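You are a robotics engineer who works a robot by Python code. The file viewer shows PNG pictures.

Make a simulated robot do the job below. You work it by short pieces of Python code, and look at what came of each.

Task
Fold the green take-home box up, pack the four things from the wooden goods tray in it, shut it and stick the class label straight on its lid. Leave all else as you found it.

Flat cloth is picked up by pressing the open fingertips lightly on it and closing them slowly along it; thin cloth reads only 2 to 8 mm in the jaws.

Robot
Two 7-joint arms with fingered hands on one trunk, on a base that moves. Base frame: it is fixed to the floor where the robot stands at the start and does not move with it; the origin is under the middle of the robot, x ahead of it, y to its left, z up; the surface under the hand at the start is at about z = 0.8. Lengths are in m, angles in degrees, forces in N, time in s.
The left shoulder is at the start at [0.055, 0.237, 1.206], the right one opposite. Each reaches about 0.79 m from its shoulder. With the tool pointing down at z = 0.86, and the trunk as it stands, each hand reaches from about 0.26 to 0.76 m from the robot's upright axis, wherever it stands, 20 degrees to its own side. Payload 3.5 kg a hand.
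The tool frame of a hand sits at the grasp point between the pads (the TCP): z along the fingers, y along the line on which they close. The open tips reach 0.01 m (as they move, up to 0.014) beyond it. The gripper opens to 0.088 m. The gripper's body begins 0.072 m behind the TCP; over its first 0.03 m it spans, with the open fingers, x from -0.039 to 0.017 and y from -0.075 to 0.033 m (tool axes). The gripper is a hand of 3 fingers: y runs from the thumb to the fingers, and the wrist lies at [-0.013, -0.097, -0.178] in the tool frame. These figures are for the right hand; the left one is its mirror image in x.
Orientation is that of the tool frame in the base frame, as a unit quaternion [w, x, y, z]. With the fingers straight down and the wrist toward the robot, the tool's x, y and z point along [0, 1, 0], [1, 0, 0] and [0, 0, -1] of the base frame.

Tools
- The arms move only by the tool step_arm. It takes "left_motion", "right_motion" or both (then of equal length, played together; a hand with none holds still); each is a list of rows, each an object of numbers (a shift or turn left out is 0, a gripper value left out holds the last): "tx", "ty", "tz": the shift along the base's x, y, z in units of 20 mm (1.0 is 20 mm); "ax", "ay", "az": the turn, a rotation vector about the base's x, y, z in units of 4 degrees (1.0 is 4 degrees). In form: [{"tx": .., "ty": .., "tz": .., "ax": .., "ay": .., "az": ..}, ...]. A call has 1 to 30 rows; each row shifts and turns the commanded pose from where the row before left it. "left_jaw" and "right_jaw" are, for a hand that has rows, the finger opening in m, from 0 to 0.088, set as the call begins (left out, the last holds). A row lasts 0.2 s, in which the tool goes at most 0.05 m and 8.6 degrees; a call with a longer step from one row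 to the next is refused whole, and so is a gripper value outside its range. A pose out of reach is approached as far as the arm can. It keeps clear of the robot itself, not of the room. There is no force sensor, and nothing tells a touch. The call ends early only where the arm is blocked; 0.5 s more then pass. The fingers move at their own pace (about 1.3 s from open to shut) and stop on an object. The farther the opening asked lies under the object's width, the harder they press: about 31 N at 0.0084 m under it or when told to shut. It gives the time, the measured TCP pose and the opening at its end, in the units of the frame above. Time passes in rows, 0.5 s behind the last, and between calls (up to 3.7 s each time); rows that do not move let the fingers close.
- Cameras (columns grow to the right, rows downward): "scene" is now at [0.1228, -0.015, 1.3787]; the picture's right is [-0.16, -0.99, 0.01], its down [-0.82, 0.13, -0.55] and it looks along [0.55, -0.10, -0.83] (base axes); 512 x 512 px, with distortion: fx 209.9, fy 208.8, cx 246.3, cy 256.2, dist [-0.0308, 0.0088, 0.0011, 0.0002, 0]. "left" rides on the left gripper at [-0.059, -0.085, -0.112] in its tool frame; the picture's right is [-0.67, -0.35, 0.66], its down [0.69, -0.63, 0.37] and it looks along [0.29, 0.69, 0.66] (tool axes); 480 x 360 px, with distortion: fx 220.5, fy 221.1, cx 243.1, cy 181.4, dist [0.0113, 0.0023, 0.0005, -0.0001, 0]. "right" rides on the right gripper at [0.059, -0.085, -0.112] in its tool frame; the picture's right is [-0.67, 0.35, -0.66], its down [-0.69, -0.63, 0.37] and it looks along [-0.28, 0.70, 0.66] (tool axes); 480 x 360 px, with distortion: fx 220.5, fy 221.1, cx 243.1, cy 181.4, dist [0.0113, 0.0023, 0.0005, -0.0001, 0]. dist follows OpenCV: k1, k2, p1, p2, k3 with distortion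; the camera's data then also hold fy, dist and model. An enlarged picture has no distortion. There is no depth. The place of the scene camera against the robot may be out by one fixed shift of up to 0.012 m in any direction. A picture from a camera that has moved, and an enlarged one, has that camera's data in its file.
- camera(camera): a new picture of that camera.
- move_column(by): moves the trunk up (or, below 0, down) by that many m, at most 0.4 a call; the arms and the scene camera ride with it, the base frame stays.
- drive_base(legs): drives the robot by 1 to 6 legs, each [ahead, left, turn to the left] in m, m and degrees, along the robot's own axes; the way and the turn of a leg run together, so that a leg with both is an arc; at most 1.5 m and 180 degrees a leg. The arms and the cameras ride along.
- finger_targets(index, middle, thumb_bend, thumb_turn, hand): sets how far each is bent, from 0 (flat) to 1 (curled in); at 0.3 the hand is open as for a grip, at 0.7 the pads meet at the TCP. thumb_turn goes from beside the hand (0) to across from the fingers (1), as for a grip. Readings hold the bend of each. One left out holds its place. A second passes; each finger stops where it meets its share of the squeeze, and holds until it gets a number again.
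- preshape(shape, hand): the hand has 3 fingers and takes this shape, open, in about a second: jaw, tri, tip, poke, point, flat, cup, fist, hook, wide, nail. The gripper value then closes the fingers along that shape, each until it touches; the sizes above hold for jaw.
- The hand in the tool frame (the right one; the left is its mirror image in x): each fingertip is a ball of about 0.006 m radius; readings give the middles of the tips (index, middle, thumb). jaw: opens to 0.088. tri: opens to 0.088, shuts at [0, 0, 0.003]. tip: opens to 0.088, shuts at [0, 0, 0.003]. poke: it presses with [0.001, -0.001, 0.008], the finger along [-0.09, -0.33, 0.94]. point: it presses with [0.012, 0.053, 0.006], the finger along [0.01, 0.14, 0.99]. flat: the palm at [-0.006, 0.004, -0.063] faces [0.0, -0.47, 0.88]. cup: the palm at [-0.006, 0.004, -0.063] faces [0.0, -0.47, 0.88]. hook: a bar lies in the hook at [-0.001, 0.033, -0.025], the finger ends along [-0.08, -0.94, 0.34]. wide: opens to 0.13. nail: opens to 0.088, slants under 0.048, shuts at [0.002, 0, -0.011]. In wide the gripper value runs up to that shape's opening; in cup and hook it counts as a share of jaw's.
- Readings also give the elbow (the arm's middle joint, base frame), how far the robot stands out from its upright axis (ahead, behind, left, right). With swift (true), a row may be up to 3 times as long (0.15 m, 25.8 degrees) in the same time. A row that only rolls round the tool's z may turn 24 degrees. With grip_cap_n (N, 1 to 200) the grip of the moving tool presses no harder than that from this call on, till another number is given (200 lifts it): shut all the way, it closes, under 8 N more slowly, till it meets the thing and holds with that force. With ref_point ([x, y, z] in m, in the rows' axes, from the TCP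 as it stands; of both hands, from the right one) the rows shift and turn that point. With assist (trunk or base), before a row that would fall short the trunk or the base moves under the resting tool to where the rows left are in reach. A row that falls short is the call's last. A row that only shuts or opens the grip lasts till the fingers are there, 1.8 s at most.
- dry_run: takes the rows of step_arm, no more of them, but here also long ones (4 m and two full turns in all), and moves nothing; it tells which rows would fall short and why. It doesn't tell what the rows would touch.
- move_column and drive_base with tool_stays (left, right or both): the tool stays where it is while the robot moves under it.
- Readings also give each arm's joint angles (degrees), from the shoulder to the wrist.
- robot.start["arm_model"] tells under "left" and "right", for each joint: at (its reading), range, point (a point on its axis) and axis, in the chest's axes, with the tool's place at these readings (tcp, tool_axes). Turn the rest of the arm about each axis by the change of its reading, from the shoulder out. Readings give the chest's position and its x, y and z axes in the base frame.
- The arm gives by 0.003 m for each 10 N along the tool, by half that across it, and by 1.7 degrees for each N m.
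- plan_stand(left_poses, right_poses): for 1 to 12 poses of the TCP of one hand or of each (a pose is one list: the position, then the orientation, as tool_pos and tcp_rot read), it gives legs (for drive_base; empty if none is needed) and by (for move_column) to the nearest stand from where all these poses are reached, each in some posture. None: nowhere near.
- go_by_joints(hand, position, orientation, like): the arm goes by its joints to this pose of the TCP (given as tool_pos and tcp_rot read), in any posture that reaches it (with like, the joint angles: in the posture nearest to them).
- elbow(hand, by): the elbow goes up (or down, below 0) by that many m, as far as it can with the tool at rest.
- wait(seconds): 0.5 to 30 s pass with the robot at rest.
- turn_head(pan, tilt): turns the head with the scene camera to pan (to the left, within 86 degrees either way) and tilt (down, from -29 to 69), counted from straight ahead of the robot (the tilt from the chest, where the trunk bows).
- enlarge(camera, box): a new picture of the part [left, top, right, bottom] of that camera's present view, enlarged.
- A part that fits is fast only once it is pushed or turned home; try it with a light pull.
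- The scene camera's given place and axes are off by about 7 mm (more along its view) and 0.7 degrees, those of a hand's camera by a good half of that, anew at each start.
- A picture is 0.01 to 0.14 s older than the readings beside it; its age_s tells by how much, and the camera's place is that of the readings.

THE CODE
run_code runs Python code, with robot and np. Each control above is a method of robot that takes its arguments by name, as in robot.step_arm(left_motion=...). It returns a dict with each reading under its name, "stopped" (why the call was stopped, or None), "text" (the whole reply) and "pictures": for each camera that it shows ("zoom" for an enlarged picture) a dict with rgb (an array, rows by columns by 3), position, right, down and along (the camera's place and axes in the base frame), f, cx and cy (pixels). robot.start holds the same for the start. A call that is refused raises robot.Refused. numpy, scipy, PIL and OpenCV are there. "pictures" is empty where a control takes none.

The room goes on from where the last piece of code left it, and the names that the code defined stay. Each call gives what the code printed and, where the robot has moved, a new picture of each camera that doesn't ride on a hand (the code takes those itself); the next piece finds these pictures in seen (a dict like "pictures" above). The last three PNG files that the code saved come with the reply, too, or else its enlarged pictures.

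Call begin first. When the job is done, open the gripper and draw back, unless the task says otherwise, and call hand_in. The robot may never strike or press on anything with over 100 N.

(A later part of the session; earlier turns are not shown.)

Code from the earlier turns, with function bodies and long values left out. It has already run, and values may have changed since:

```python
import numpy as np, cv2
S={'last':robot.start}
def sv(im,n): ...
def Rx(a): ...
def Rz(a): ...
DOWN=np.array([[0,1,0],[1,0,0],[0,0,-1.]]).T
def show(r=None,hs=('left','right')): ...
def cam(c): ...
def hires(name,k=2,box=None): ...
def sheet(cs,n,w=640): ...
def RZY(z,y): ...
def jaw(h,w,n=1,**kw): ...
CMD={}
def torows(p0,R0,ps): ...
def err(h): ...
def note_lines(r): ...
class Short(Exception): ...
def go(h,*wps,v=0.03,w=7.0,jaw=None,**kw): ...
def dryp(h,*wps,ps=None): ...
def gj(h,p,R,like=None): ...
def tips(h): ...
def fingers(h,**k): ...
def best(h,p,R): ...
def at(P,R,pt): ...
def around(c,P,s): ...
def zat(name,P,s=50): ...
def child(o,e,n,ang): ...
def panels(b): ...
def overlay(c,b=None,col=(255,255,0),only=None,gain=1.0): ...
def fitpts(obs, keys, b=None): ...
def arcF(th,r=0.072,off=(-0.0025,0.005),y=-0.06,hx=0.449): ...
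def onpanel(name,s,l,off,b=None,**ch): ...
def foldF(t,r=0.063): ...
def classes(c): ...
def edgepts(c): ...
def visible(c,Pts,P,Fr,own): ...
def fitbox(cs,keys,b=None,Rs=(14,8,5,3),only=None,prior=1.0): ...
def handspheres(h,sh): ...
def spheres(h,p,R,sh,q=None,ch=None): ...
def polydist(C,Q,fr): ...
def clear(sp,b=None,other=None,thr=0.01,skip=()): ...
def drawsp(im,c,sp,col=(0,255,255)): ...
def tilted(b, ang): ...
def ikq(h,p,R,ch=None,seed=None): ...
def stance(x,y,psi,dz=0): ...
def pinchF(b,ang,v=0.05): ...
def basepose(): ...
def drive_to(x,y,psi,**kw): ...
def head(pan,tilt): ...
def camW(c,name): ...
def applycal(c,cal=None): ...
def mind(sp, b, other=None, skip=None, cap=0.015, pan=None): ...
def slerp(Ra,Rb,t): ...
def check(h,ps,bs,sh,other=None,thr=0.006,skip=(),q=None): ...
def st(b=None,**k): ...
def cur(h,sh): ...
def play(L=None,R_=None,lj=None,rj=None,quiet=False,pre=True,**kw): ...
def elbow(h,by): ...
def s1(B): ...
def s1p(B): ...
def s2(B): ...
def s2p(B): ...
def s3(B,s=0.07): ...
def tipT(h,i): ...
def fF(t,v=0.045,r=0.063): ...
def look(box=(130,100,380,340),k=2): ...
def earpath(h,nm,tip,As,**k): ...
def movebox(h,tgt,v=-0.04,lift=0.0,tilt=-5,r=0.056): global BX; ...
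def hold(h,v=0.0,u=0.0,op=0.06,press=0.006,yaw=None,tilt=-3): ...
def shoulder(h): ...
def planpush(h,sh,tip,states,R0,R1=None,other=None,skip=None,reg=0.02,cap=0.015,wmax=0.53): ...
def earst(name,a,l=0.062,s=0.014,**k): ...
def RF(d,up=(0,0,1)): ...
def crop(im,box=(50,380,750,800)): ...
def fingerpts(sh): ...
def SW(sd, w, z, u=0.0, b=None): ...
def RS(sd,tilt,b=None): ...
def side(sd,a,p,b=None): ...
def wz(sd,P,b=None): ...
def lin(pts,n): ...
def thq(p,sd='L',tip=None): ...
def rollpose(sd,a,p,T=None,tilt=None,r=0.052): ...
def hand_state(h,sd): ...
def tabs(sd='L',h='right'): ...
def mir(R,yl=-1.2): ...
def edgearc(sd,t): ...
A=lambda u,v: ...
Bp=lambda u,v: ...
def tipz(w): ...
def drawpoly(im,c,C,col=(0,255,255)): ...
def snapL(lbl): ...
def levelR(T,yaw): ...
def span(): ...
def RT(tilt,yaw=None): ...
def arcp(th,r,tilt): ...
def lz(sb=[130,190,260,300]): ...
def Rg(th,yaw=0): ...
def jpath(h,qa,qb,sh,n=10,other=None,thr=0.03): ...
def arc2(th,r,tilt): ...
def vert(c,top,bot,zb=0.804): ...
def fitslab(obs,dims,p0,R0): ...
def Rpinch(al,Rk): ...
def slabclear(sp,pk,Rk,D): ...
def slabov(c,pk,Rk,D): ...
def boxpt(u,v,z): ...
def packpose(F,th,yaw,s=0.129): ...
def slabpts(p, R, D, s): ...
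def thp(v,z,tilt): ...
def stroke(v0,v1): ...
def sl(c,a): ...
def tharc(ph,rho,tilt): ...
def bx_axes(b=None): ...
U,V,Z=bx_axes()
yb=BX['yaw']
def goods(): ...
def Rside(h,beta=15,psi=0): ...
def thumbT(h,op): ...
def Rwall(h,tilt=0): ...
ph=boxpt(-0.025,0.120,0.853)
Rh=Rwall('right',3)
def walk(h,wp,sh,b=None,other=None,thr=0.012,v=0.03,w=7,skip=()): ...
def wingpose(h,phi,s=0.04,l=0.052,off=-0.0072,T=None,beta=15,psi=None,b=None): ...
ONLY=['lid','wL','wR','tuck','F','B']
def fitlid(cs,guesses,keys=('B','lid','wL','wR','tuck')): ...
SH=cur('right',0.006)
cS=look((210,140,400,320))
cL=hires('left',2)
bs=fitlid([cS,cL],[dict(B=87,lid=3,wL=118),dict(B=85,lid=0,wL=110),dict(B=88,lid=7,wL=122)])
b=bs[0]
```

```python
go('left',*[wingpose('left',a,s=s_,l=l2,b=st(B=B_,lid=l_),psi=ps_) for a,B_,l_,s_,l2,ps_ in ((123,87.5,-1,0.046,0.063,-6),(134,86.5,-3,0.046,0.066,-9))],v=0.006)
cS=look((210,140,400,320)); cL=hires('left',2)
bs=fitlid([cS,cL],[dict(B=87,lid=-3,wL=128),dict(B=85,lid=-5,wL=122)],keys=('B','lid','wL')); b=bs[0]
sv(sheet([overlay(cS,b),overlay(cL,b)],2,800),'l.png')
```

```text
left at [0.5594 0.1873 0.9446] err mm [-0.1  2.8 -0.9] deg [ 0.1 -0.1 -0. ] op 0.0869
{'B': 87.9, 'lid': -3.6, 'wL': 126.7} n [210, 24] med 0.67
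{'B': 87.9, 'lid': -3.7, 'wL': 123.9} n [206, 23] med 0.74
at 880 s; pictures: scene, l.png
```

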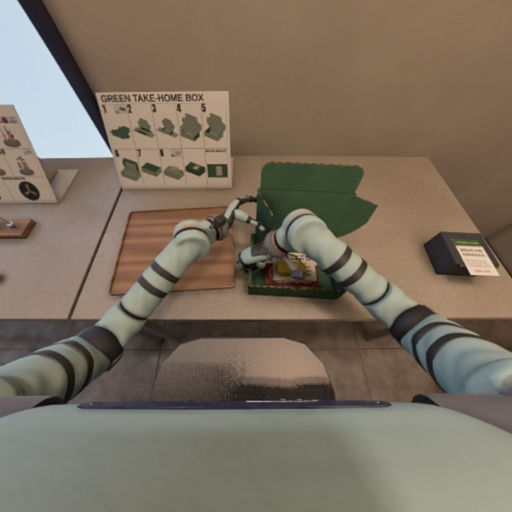

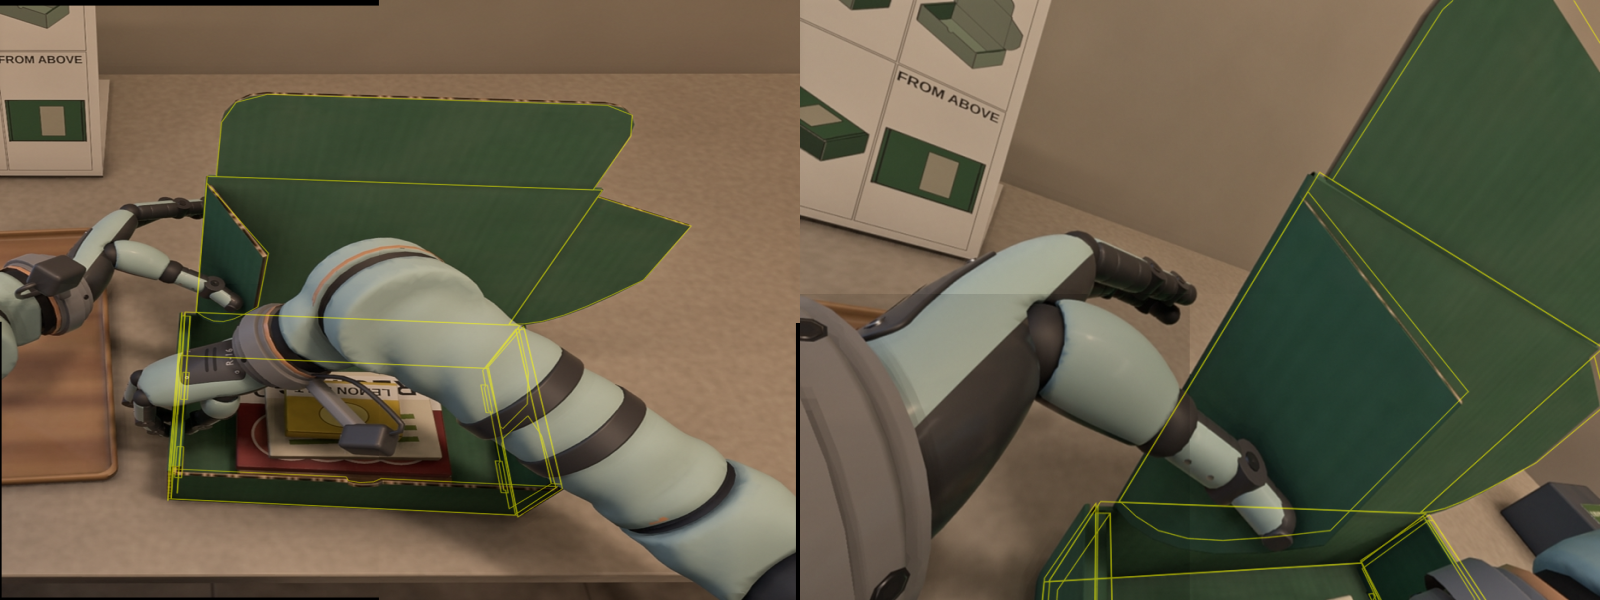

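```python
go('left',wingpose('left',141,s=0.046,l=0.066,b=st(B=86.5,lid=-4.5),psi=-12),v=0.005)
cS=look((210,140,400,320)); b1=fitlid([cS],[dict(B=87.5,lid=-5,wL=132)],keys=('B','lid','wL'))[0]
go('left',*[wingpose('left',a,s=0.044,l=0.062,b=st(B=88,lid=l_),psi=ps_) for a,l_,ps_ in ((125,-1,-6),(105,2,-2),(88,3,0))],wingpose('left',80,s=0.044,l=0.062,off=-0.03,b=st(B=88,lid=3),psi=0),v=0.01)
cS2=look((210,140,400,320)); cL=hires('left',2)
bs=fitlid([cS2,cL],[dict(B=88,lid=3,wL=86),dict(B=87,lid=5,wL=78)],keys=('B','lid','wL')); b=bs[0]
sv(sheet([overlay(cS,b1),overlay(cS2,b),overlay(cL,b)],2,800),'l.png')
```

```text
left at [0.5625 0.1866 0.9433] err mm [-1.7  4.4 -2.5] deg [ 0.3 -0.  -0.4] op 0.0872
{'B': 87.4, 'lid': -3.8, 'wL': 133.3} n [216] med 0.32
left at [0.5518 0.2427 0.9354] err mm [-1.8  1.6 -1.6] deg [-0.   0.2  0.1] op 0.0877
{'B': 86.3, 'lid': 2.8, 'wL': 88.7} n [207, 71] med 1.07
{'B': 86.3, 'lid': 2.8, 'wL': 88.7} n [209, 70] med 1.06
at 883 s; pictures: scene, l.png
```

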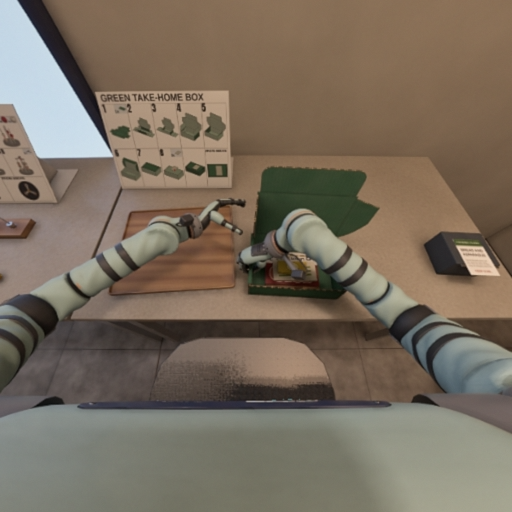

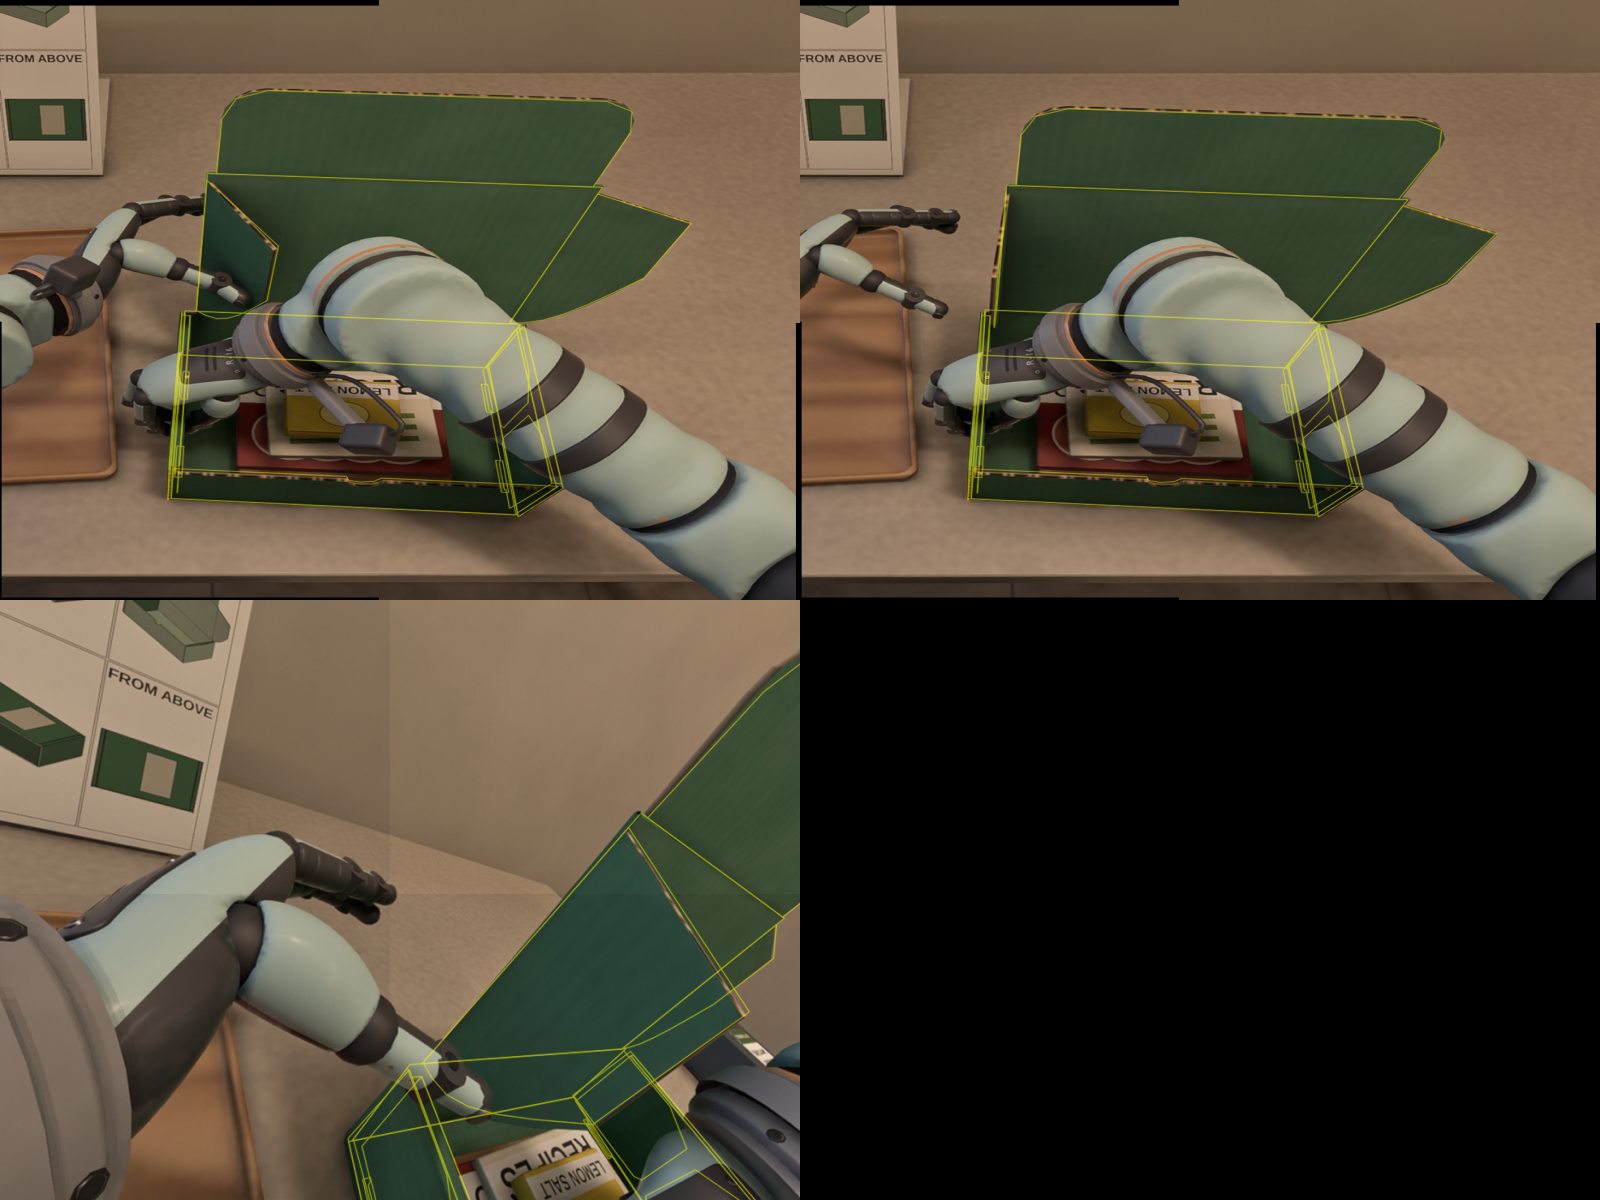

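```python
BX=b
go('right',(ph,Rh),quiet=True); jaw('right',0.035,grip_cap_n=200)
go('right',(ph+Z*0.04-U*0.005,Rh,0.015),(ph+Z*0.09-U*0.03,Rh),((0.39,0.05,1.0),Rz(yb)@Rx(25)@Rz(60)@DOWN),((0.40,-0.08,1.0),Rg(25,50)),v=0.035,w=8)
p,R=CMD['left']; go('left',(p+V*0.05,R),((0.50,0.38,0.98),slerp(R,RT(-10,0),0.5)),((0.41,0.40,0.99),RT(-10,10)),v=0.035,w=8)
drive_to(0.06,0.01,0)
show()
```

```text
right at [ 0.3989 -0.081   0.9967] err mm [-1.1 -1.  -3.3] deg [-0.1 -0.  -0.1] op 0.0357
left at [0.4098 0.4013 0.9889] err mm [-0.2  1.3 -1.1] deg [-0.  -0.5  0.1] op 0.0877
base [ 0.0593  0.0126 -0.1   ] None []
left [0.3993 0.1694 0.9871] z [ 0.033 -0.17  -0.985] y [ 0.171 -0.97   0.173] open 0.0877 jaw elb [0.269 0.475 1.341] j [119.8, 81.1, -139.2, 133.2, -14.1, 13.4, 84.2]
right [ 0.3873 -0.3102  0.9968] z [-0.321  0.271 -0.907] y [0.642 0.767 0.002] open 0.0357 jaw elb [ 0.121 -0.513  1.092] j [1.7, 69.3, 10.1, 115.4, 138.8, -95.7, 9.9]
t 895.1 stopped None chest [0.0586 0.0094 1.1989]
at 895 s; pictures: scene
```

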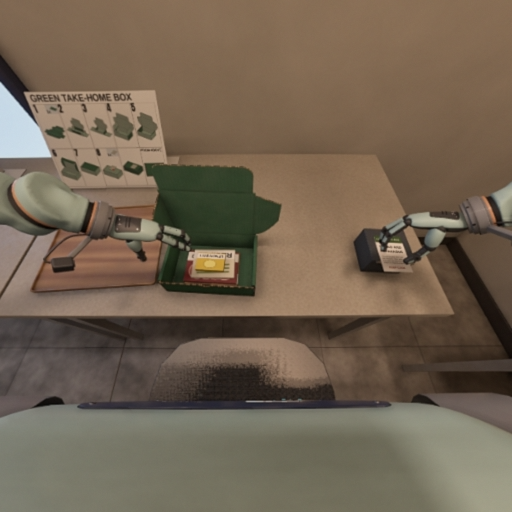

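```python
cS=look((120,140,310,320)); cL=hires('left',2); cR=hires('right',2)
BX=fitbox([cS,cL,cR],['x','y','yaw','B','lid','wL','wR','tuck','F'],BX,only=ONLY)
U,V,Z=bx_axes(); yb=BX['yaw']; goods()
sv(sheet([overlay(cS),overlay(cL),overlay(cR)],2,800),'l.png')
ph=boxpt(-0.028,-0.120,0.853); Rh=Rwall('left',3)
wpl=[((0.40,0.08,0.97),Rz(yb)@Rx(-15)@Rz(-85)@DOWN),(ph+Z*0.07,Rh),(ph,Rh,0.015)]
walk('left',wpl,0.035)
p0,R0=wingpose('right',2,off=-0.02)
wr=[(np.array([0.49,-0.24,0.98]),slerp(CMD['right'][1],R0,0.5)),(p0-V*0.08,R0),(p0,R0,0.02)]
walk('right',wr,0.088,thr=0.03)
print(ikq('left',ph,Rh,None,[52,44,-67,111,84,-56,-1]))
```

```text
{'x': 0.4509, 'y': 0.0978, 'yaw': -4.1, 'B': 85.7, 'lid': 3.4, 'wL': 88.5, 'wR': 5.0, 'tuck': 2.9, 'F': 89.9} n [161, 188, 147] med 0.88
left {} every row is in reach
right {('arm', 'disp'): 24.9, ('t2', 'wR'): 15.1, ('t1', 'wR'): 22.1} every row is in reach
(array([ 53.7645,  34.5407, -66.9476, 105.4227,  87.7992, -60.278 ,  -6.0317]), 2.474892978086104e-16, 38.577339008778864)
at 895 s; pictures: scene, l.png
```

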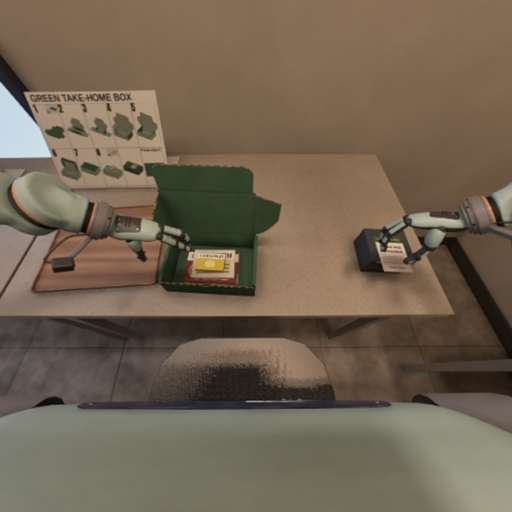

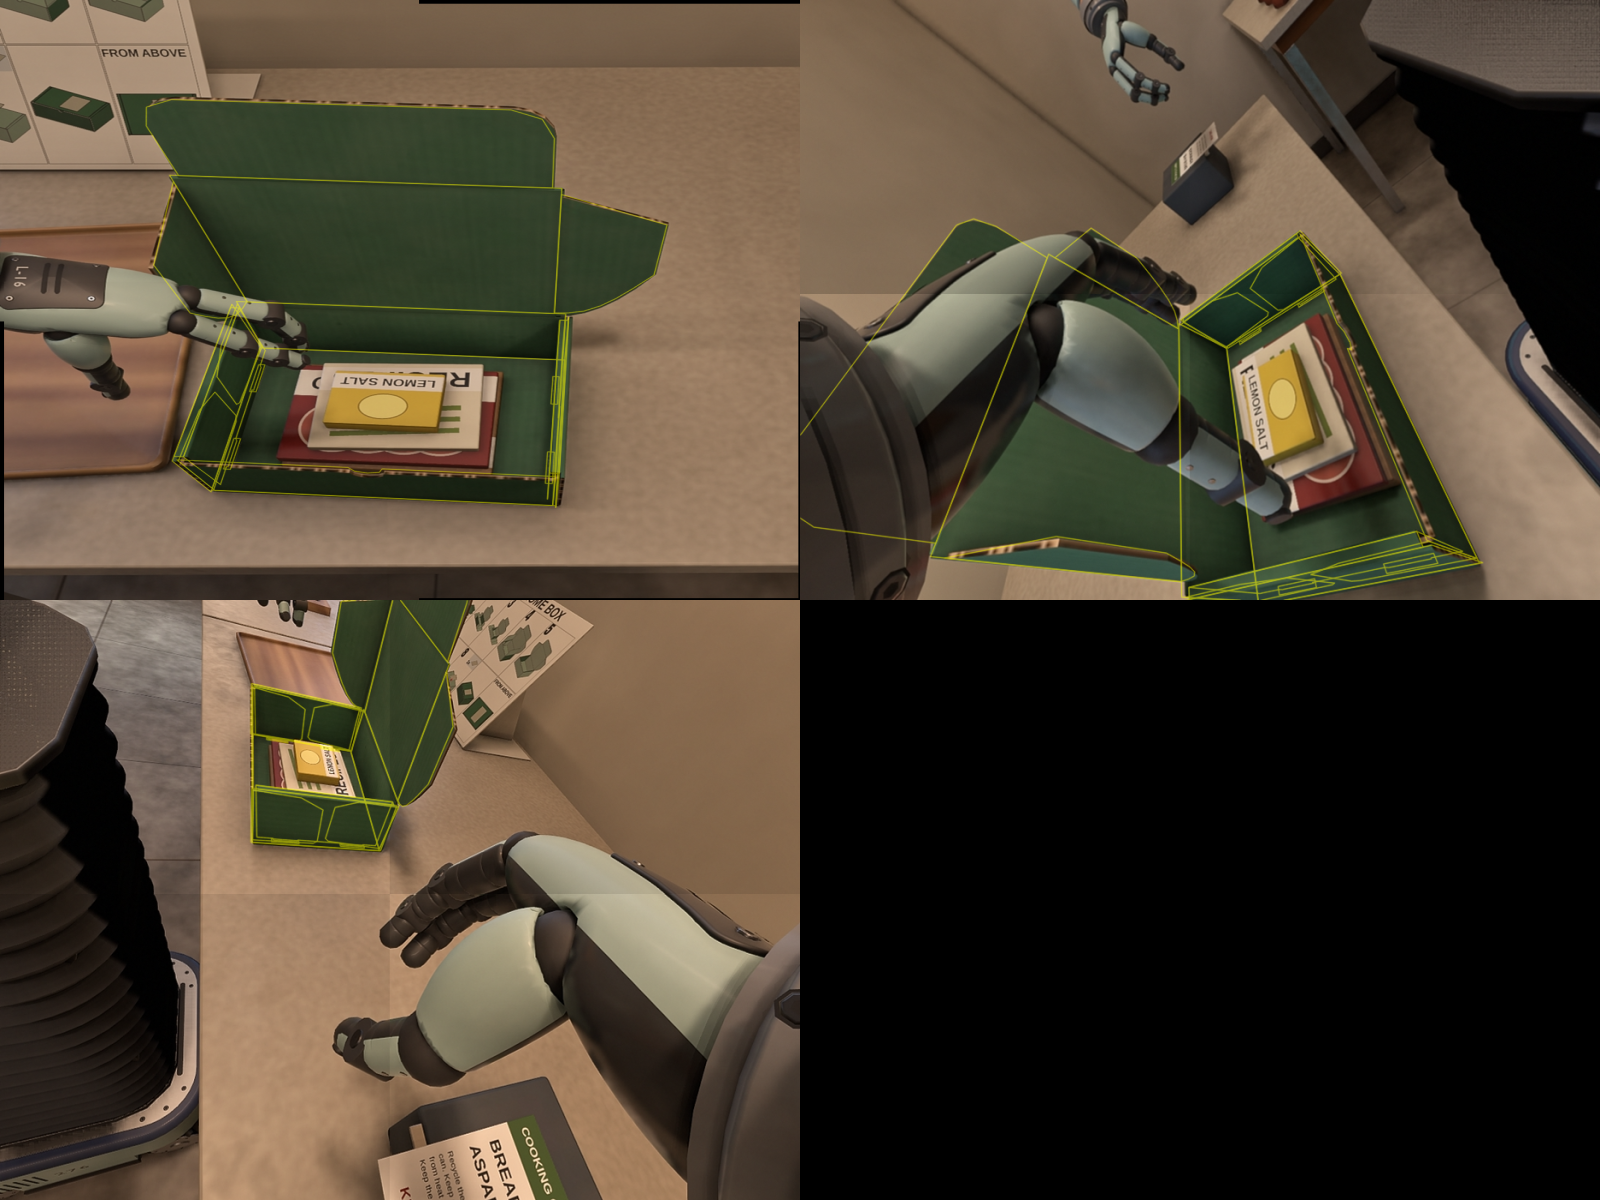

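```python
BETA=22
p0,R0=wingpose('right',2,off=-0.02,beta=BETA)
go('right',(np.array([0.49,-0.24,0.99]),slerp(CMD['right'][1],R0,0.5)),(p0-V*0.07+Z*0.04,R0),v=0.035,w=8,jaw=0.088)
print(S['last']['right_elbow'],clear(cur('right',0.088),BX,None,0.08))
go('left',*wpl,v=0.035,w=8,jaw=0.035); show()
print(clear(cur('left',0.035),BX,None,0.02))
sv(sheet([overlay(cam('right')),overlay(cam('left'))],2,800),'l.png')
```

```text
right at [ 0.5898 -0.1266  0.9675] err mm [1.3 1.8 0.1] deg [-0.1  0.3  0.3] op 0.0869
[0.1878, -0.2227, 0.9827] {('t1', 'wR'): 59.6, ('t0', 'wR'): 79.4, ('t2', 'wR'): 45.0, ('arm', 'disp'): 74.6}
left at [ 0.4145 -0.0169  0.8536] err mm [0.  3.  0.6] deg [-0.2  0.2  0. ] op 0.0305
left [ 0.4145 -0.0169  0.8536] z [-0.007 -0.055 -0.998] y [-0.07  -0.996  0.055] open 0.0305 jaw elb [0.416 0.273 1.248] j [101.5, 30.4, -123.7, 106.2, -1.2, -0.3, 87.6]
right [ 0.5902 -0.127   0.9677] z [-0.098  0.921 -0.378] y [ 0.995  0.103 -0.006] open 0.0869 jaw elb [ 0.239 -0.391  0.983] j [26.4, 37.0, -14.5, 93.2, 105.2, -54.3, 40.2]
t 900.2 stopped None chest [0.0596 0.0115 1.2006]
{('i1', 'eFR'): 16.2, ('m2', 'eFR'): 12.6, ('i2', 'eFR'): 12.9, ('i1', 'sR'): 14.0, ('i0', 'sR'): 17.6, ('m1', 'sR'): 19.7, ('i2', 'sR'): 10.7, ('m2', 'sR'): 10.4, ('i1', 'pR'): 15.4, ('i0', 'pR'): 17.6, ('i2', 'pR'): 18.7, ('m2', 'iR'): 16.6, ('i2', 'iR'): 16.9, ('t2', 'iR'): 17.1, ('t2', 'stack'): 17.1}
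at 900 s; pictures: scene, l.png
```

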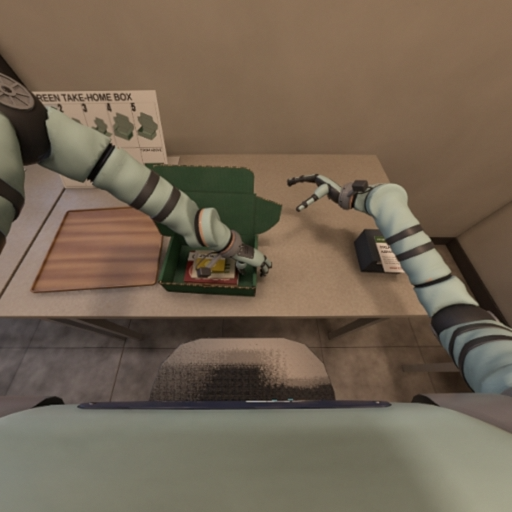

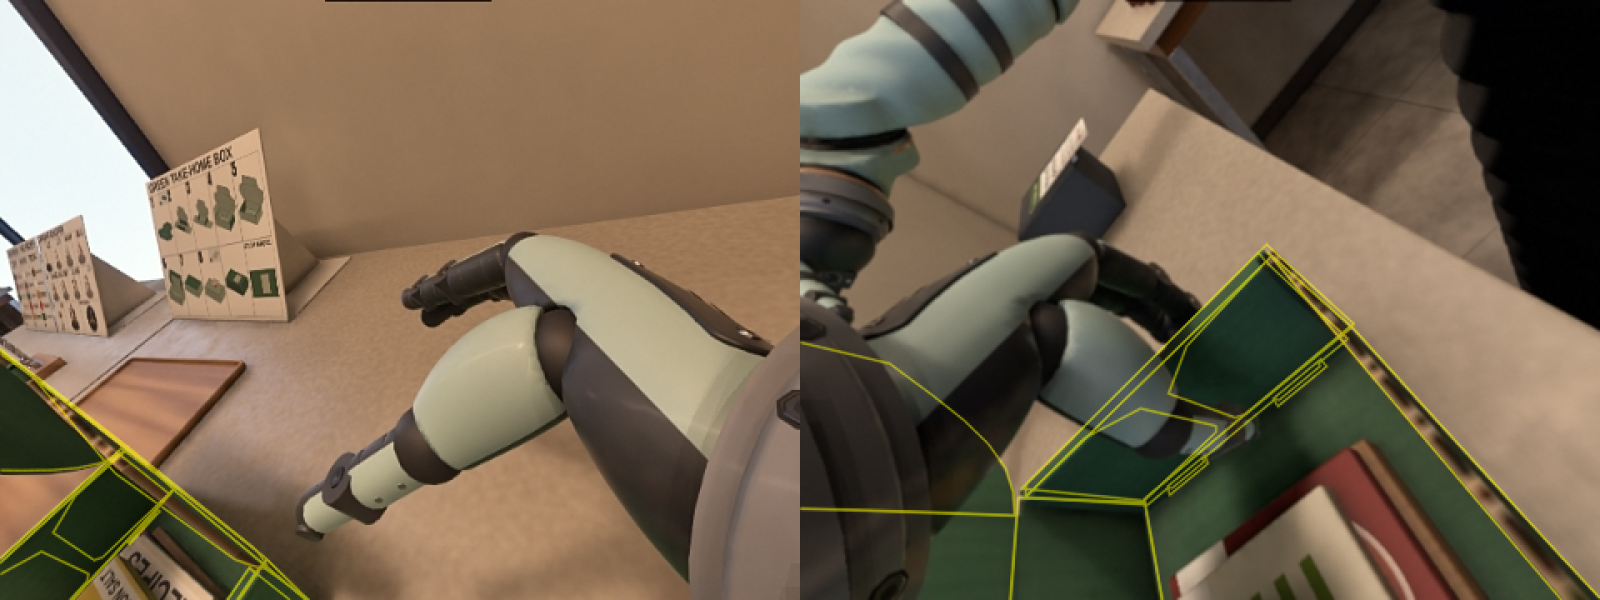

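```python
ph=ph-V*0.002; go('left',(ph,Rh),quiet=True)
r=jaw('left',0.0,grip_cap_n=30); print(r['left_opening'])
go('left',(ph-Z*0.003,Rh),quiet=True)
go('right',(p0-V*0.04,R0),(p0,R0),v=0.02); print(clear(cur('right',0.088),BX,None,0.06))
wp=[wingpose('right',a,beta=BETA,b=st(B=B_,lid=l_)) for a,B_,l_ in ((2,86,3),(8,89,6),(16,91,9),(27,91,11),(40,91,12),(55,91,11.5),(70,90.5,10),(85,90,9))]
go('right',*wp,v=0.008)
cS=look((120,140,310,320)); cR=hires('right',2)
bs=fitlid([cS,cR],[dict(B=90,lid=10,wR=82),dict(B=90,lid=14,wR=70)],keys=('B','lid','wR')); b=bs[0]
sv(sheet([overlay(cS,b),overlay(cR,b)],2,800),'l.png')
```

```text
0.0026
right at [ 0.5932 -0.0575  0.9294] err mm [-0.3  1.1  2. ] deg [-0.1  0.4  0.1] op 0.0869
{('t2', 'B'): 58.4, ('t1', 'lid'): 51.3, ('t2', 'lid'): 36.7, ('t1', 'wR'): 21.5, ('t0', 'wR'): 32.8, ('t2', 'wR'): 14.6, ('cam', 'wR'): 53.1, ('t2', 'sR'): 58.1, ('t2', 'pR'): 59.6, ('arm', 'disp'): 57.1}
right at [ 0.5232 -0.0308  0.9243] err mm [-0.8  0.1  3.2] deg [-0.   0.1  0.2] op 0.0826
{'B': 88.5, 'lid': 8.9, 'wR': 86.2} n [151, 17] med 1.25
{'B': 84.1, 'lid': 23.9, 'wR': 80.2} n [113, 3] med 0.82
at 913 s; pictures: scene, l.png
```

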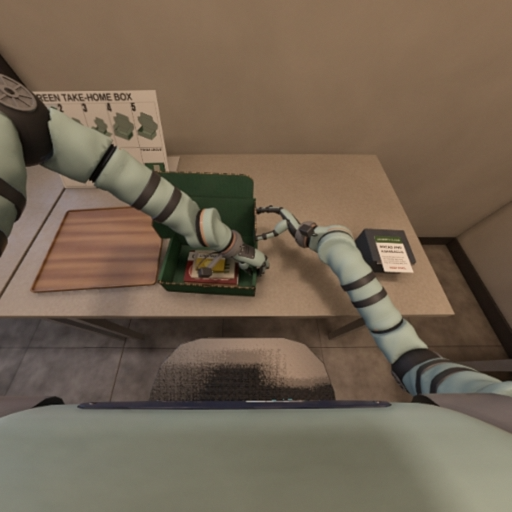

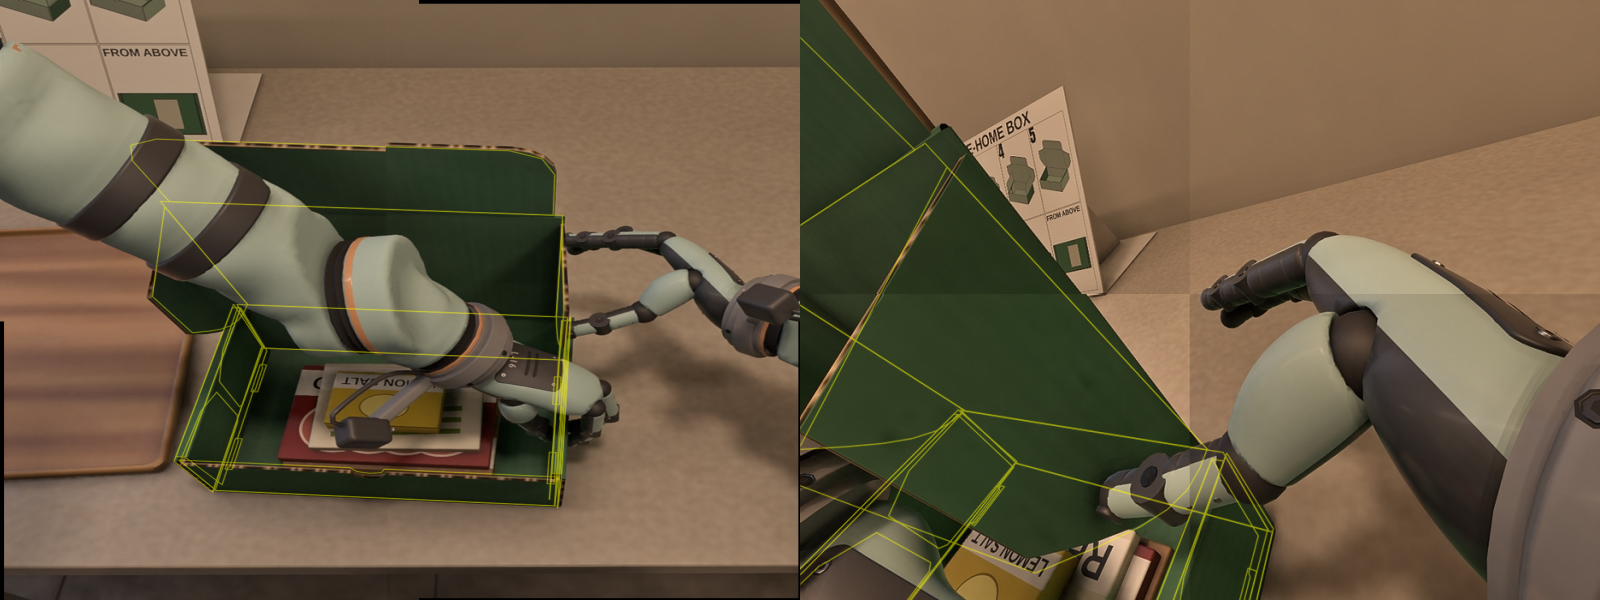

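```python
seq=((97,89,7,0.041,0.054,0),(110,88,5,0.042,0.056,-2),(120,87,3,0.043,0.058,-4),(123,87.5,-1,0.046,0.063,-6),(134,86.5,-3,0.046,0.066,-9))
SH=cur('left',0.004)
for a,B_,l_,s_,l2,ps_ in seq:
    bb=st(B=B_,lid=l_,wR=a-6); print(a,{k:v for k,v in clear(SH,bb,None,0.015).items() if k[1] in ('wR','lid','tuck')})
go('right',*[wingpose('right',a,s=s_,l=l2,b=st(B=B_,lid=l_),psi=ps_,beta=BETA) for a,B_,l_,s_,l2,ps_ in seq],v=0.008)
cS=look((120,140,310,320)); cR=hires('right',2)
bs=fitlid([cS],[dict(B=87.5,lid=-3,wR=127),dict(B=87,lid=-4,wR=120)],keys=('B','lid','wR')); b=bs[0]
sv(sheet([overlay(cS,b),overlay(cR,b)],2,800),'l.png')
```

```text
97 {('palm', 'wR'): 12.8}
110 {('flange', 'wR'): 13.2}
120 {('flange', 'wR'): 12.6}
123 {}
134 {}
right at [ 0.5453 -0.0033  0.9469] err mm [-0.8  0.7  1.3] deg [0.2 0.2 0.4] op 0.0782
{'B': 87.7, 'lid': -6.2, 'wR': 130.1} n [189] med 0.75
{'B': 87.7, 'lid': -6.2, 'wR': 130.1} n [189] med 0.75
at 921 s; pictures: scene, l.png
```

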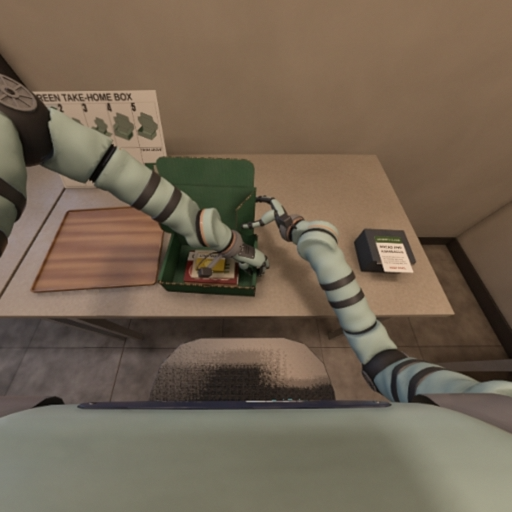

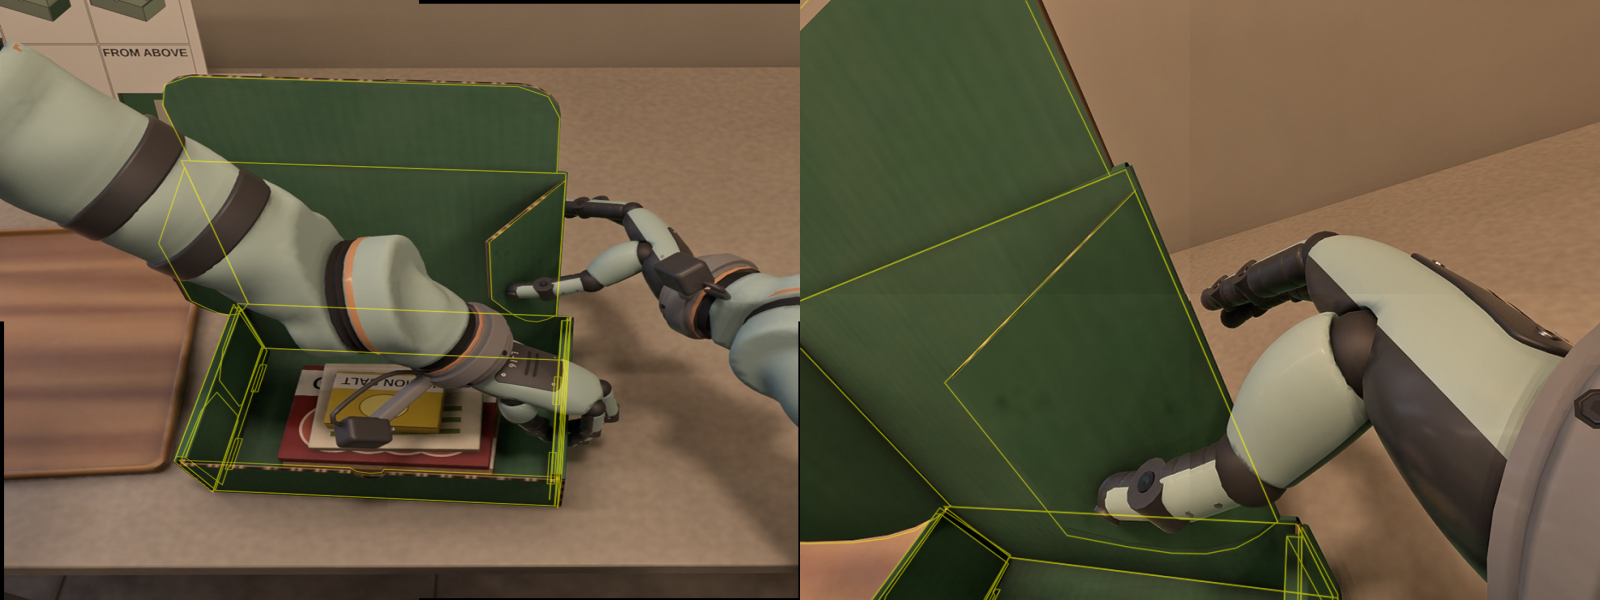

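```python
go('right',wingpose('right',137,s=0.046,l=0.066,b=st(B=86.5,lid=-4),psi=-10,beta=BETA),v=0.005)
go('right',*[wingpose('right',a,s=0.044,l=0.062,b=st(B=88,lid=l_),psi=ps_,beta=BETA) for a,l_,ps_ in ((125,-1,-6),(105,2,-2),(88,3,0))],wingpose('right',80,s=0.044,l=0.062,off=-0.035,b=st(B=88,lid=3),psi=0,beta=BETA),v=0.012)
cS2=look((120,140,310,320)); cR=hires('right',2)
bs=fitlid([cS2,cR],[dict(B=87,lid=2,wR=88),dict(B=87,lid=4,wR=80)],keys=('B','lid','wR')); b=bs[0]
sv(sheet([overlay(cS2,b),overlay(cR,b)],2,800),'l.png'); show()
```

```text
right at [ 0.5482 -0.0007  0.9482] err mm [-0.5  2.4  2.2] deg [0.4 0.3 0.3] op 0.0769
right at [ 0.5329 -0.0633  0.9396] err mm [0.1 1.  2.4] deg [-0.1  0.3  0.2] op 0.0815
{'B': 85.9, 'lid': -1.6, 'wR': 89.7} n [198, 50] med 0.29
{'B': 85.9, 'lid': -1.6, 'wR': 89.7} n [198, 50] med 0.37
left [ 0.4156 -0.0186  0.8528] z [-0.005 -0.057 -0.998] y [-0.068 -0.996  0.057] open 0.0025 jaw elb [0.418 0.274 1.248] j [101.3, 30.1, -123.6, 105.8, -1.1, -0.4, 87.6]
right [ 0.5329 -0.0633  0.9396] z [ 0.06   0.924 -0.377] y [ 0.998 -0.067 -0.005] open 0.0815 jaw elb [ 0.187 -0.377  0.946] j [15.8, 32.7, -22.9, 111.3, 64.8, -39.8, 67.2]
t 926.5 stopped None chest [0.0593 0.0117 1.1982]
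at 931 s; pictures: scene, l.png
```

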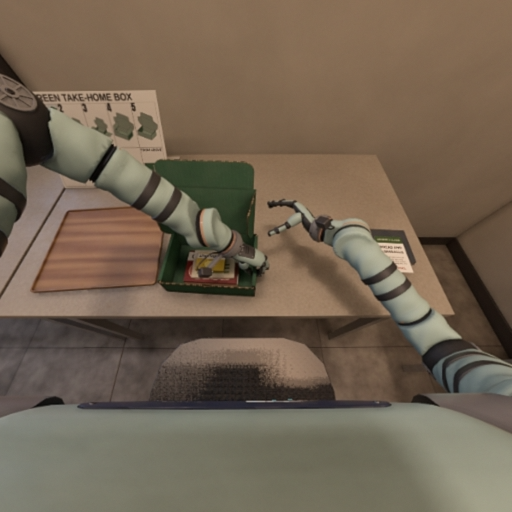

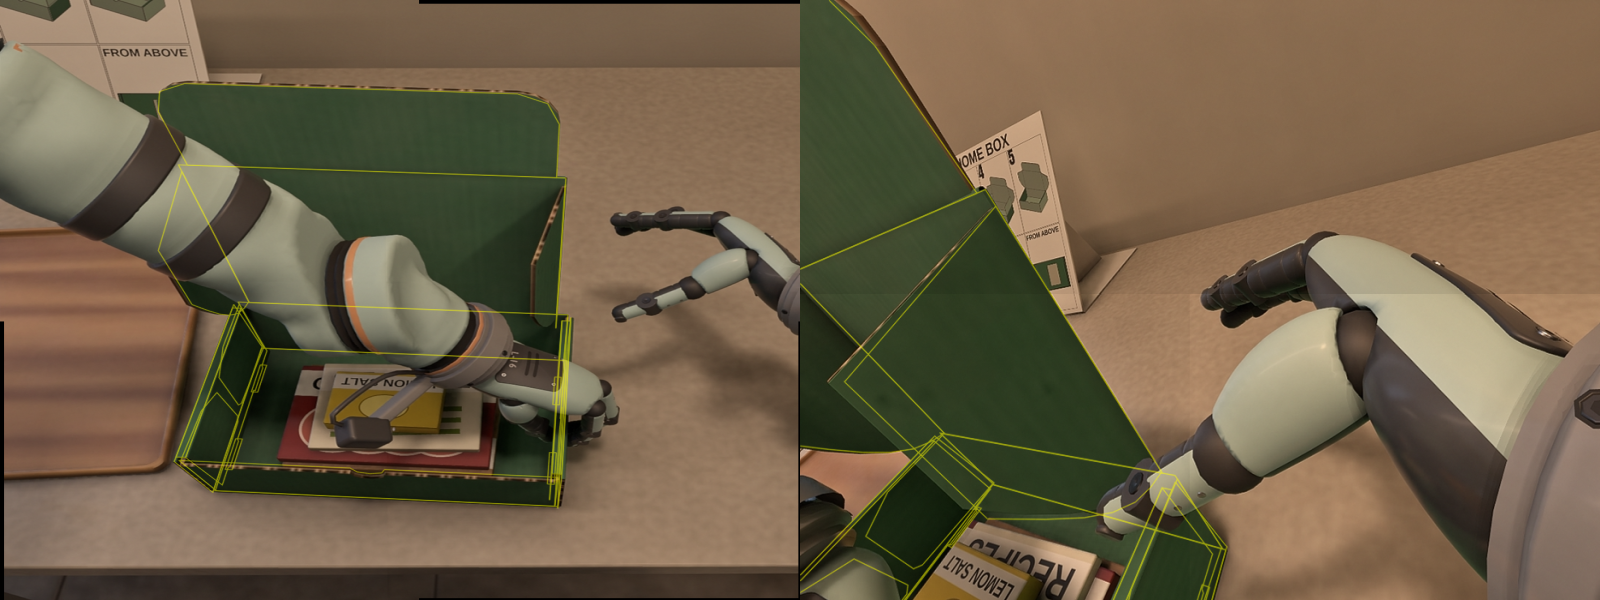

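```python
BX=b
go('left',(ph,Rh),quiet=True); jaw('left',0.035,grip_cap_n=200)
go('left',(ph+Z*0.04-U*0.005,Rh,0.015),(ph+Z*0.09-U*0.03,Rh),((0.38,0.08,0.99),Rz(yb)@Rx(-20)@Rz(-85)@DOWN),((0.39,0.20,1.0),RT(-30,10)),v=0.035,w=8)
p,R=CMD['right']; go('right',(p-V*0.04+Z*0.04,R),((0.46,-0.17,1.05),Rz(30)@R),v=0.035,w=8)
drive_to(0.065,0.12,0)
show()
cS=look((160,140,350,320)); cL=hires('left',2); cR=hires('right',2)
BX=fitbox([cS,cL,cR],['x','y','yaw','B','lid','wL','wR','tuck','F'],BX,only=ONLY)
U,V,Z=bx_axes(); yb=BX['yaw']; goods()
sv(sheet([overlay(cS),overlay(cL),overlay(cR)],2,800),'l.png')
```

```text
left at [0.3892 0.203  1.0014] err mm [-0.8  3.   1.4] deg [-0.1 -0.1  0.1] op 0.0365
right at [ 0.4598 -0.1688  1.0507] err mm [-0.2  1.2  0.7] deg [ 0.1 -0.   0.2] op 0.0815
base [ 0.0628  0.1217 -0.4   ] None []
left [0.3957 0.3092 1.0019] z [ 0.087 -0.495 -0.865] y [ 0.15  -0.851  0.502] open 0.0365 jaw elb [0.197 0.642 1.268] j [78.0, 99.3, -102.0, 130.5, -5.2, 33.8, 53.4]
right [ 0.4665 -0.0621  1.0504] z [-0.408  0.833 -0.373] y [0.898 0.44  0.001] open 0.0815 jaw elb [ 0.195 -0.37   1.051] j [18.9, 59.5, -10.1, 111.3, 139.5, -66.3, 35.4]
t 943.8 stopped None chest [0.0657 0.1199 1.1971]
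{'x': 0.4501, 'y': 0.097, 'yaw': -4.2, 'B': 83.8, 'lid': 1.4, 'wL': 87.0, 'wR': 104.5, 'tuck': 2.3, 'F': 89.9} n [230, 160, 116] med 0.87
at 949 s; pictures: scene, l.png
```

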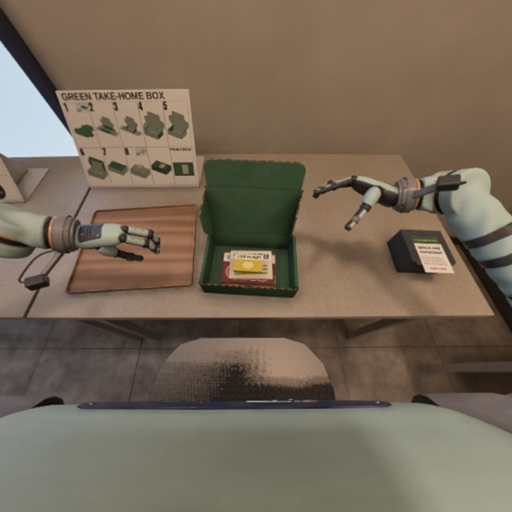

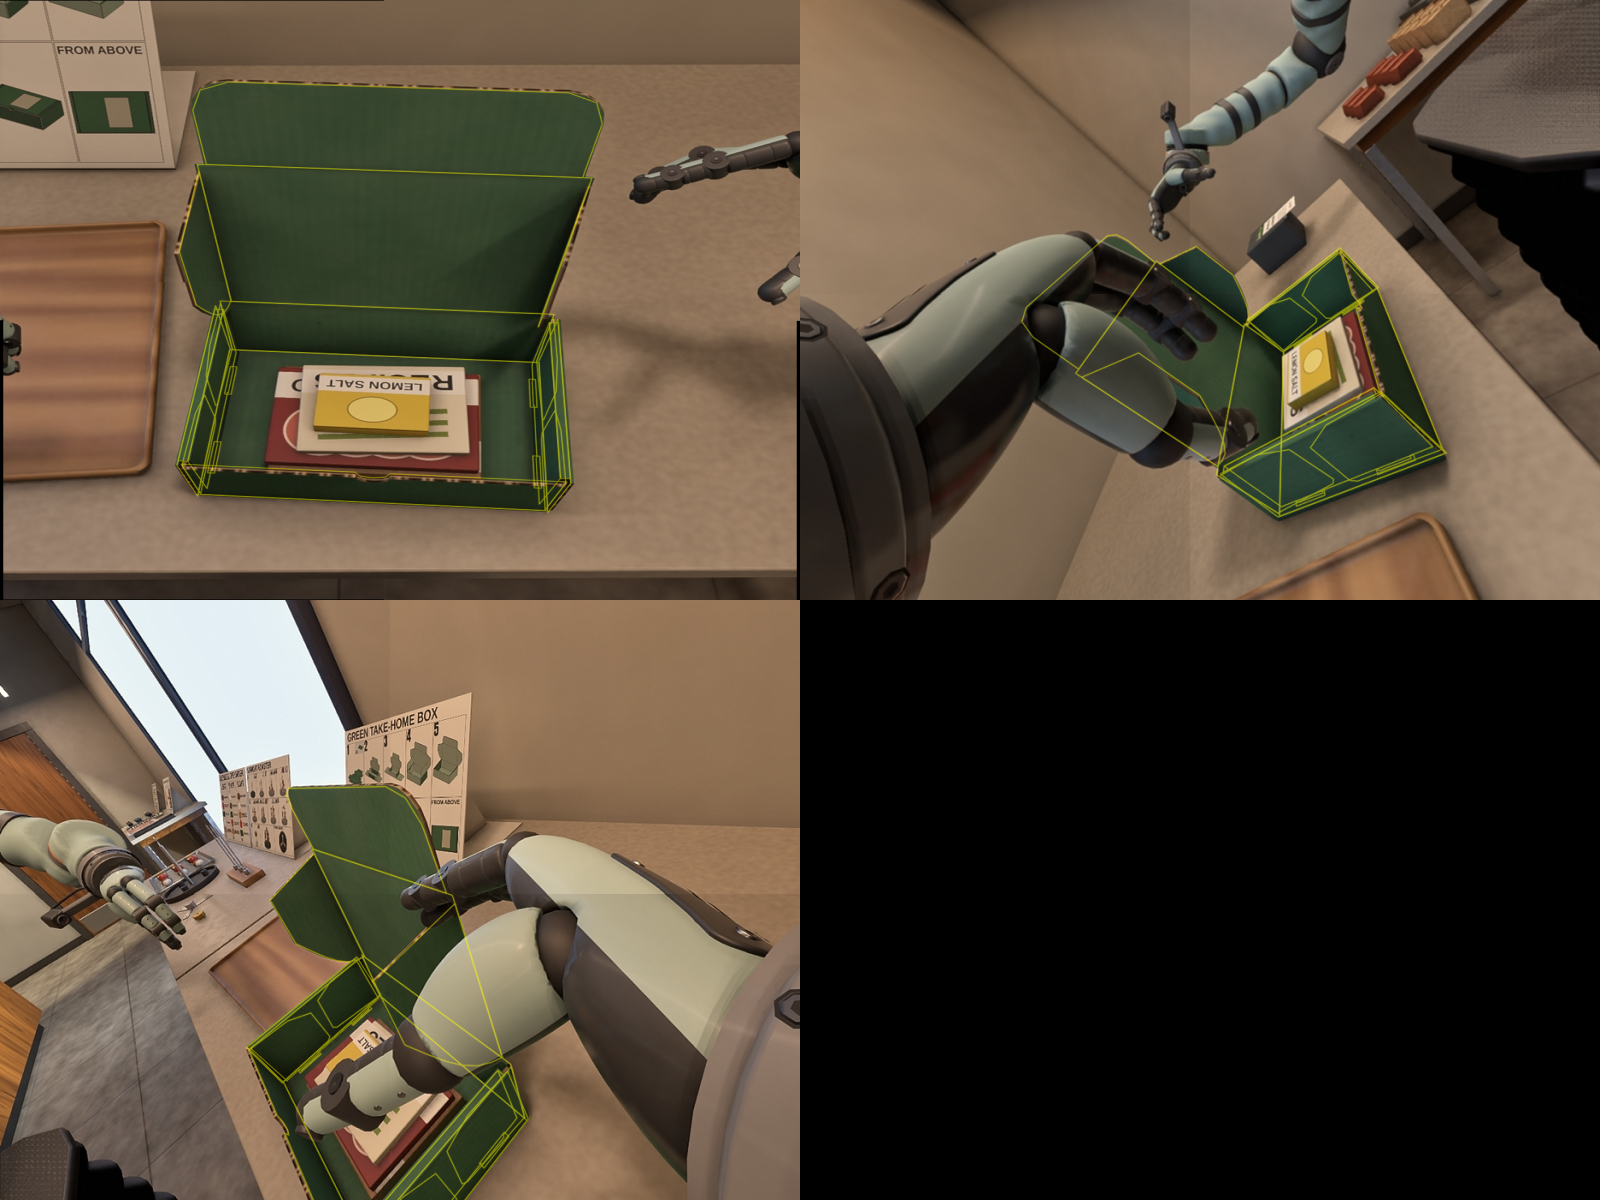

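```python
ph=boxpt(-0.03,0.120,0.853); Rh=Rwall('left',8)
qb,e,mg=ikq('left',(0.42,0.33,0.97),RT(-15,0),None,[30,55,-40,110,120,-65,-45]); print(qb.round(0),e,mg)
jpath('left',np.array(S['last']['left_joint angles']),qb,0.035,n=8)
def wingstraddle(phi,s=0.048,l=0.085,b=None,pitch=20):
    bb=st(b,wR=phi); o,e,n,t=panels(bb)[1]['wR']
    z=-e*np.cos(np.radians(pitch))-t*np.sin(np.radians(pitch)); R_=RZY(z,n)
    return o+e*s+t*l,R_,bb
q0=S['last']['right_joint angles']
for phi in [104,90,75,60,50]:
    P_,R_,bb=wingstraddle(phi); q0,e,mg=ikq('right',P_,R_,None,q0); print(phi,P_.round(3),q0.round(0),round(e,4),round(mg),clear(spheres('right',P_,R_,0.02,q0),bb,spheres('left',ph,Rh,0.006),0.015))
```

```text
[ 19.  66. -15. 119. 134. -80. -33.] 2.6762075039388117e-16 25.245176264529604
   0.0 [0.394 0.311 1.004] [ 0.09 -0.5  -0.86] {}
   0.1 [0.451 0.301 1.007] [ 0.29 -0.45 -0.84] {}
   0.2 [0.495 0.301 1.004] [ 0.42 -0.36 -0.84] {}
   0.4 [0.521 0.307 0.993] [ 0.45 -0.23 -0.86] {}
   0.5 [0.527 0.315 0.976] [ 0.4  -0.13 -0.91] {}
   0.6 [0.514 0.321 0.961] [ 0.29 -0.08 -0.95] {}
   0.8 [0.488 0.323 0.952] [ 0.17 -0.08 -0.98] {}
   0.9 [0.455 0.325 0.955] [ 0.06 -0.14 -0.99] {}
   1.0 [0.42 0.33 0.97] [-0.   -0.26 -0.97] {}
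104 [ 0.49  -0.007  0.964] [ 20.  43. -45. 139.  10. -74.  -0.] 0.0 5 {('i1', 'wR'): 13.7, ('m2', 'wR'): 9.0, ('i2', 'wR'): 9.2, ('t2', 'wR'): 10.0}
90 [ 0.488 -0.019  0.964] [ 20.  58. -42. 139.  15. -48. -10.] 0.0 5 {('i1', 'wR'): 13.7, ('m2', 'wR'): 9.0, ('i2', 'wR'): 9.2, ('t2', 'wR'): 10.0}
75 [ 0.488 -0.031  0.964] [ 25.  72. -47. 133.  19. -17. -22.] 0.0 11 {('i1', 'wR'): 13.7, ('m2', 'wR'): 9.0, ('i2', 'wR'): 9.2, ('t2', 'wR'): 10.0}
60 [ 0.492 -0.043  0.963] [ 47.  82. -71. 123.  14.  14. -28.] 0.0 21 {('i1', 'wR'): 13.7, ('m2', 'wR'): 9.0, ('i2', 'wR'): 9.2, ('t2', 'wR'): 10.0}
50 [ 0.497 -0.05   0.963] [ 54.  82. -78. 115.  -3.  32. -22.] 0.0 29 {('i1', 'wR'): 13.7, ('m2', 'wR'): 9.0, ('i2', 'wR'): 9.2, ('t2', 'wR'): 10.0}
at 949 s; pictures: none, as the robot has not moved
```

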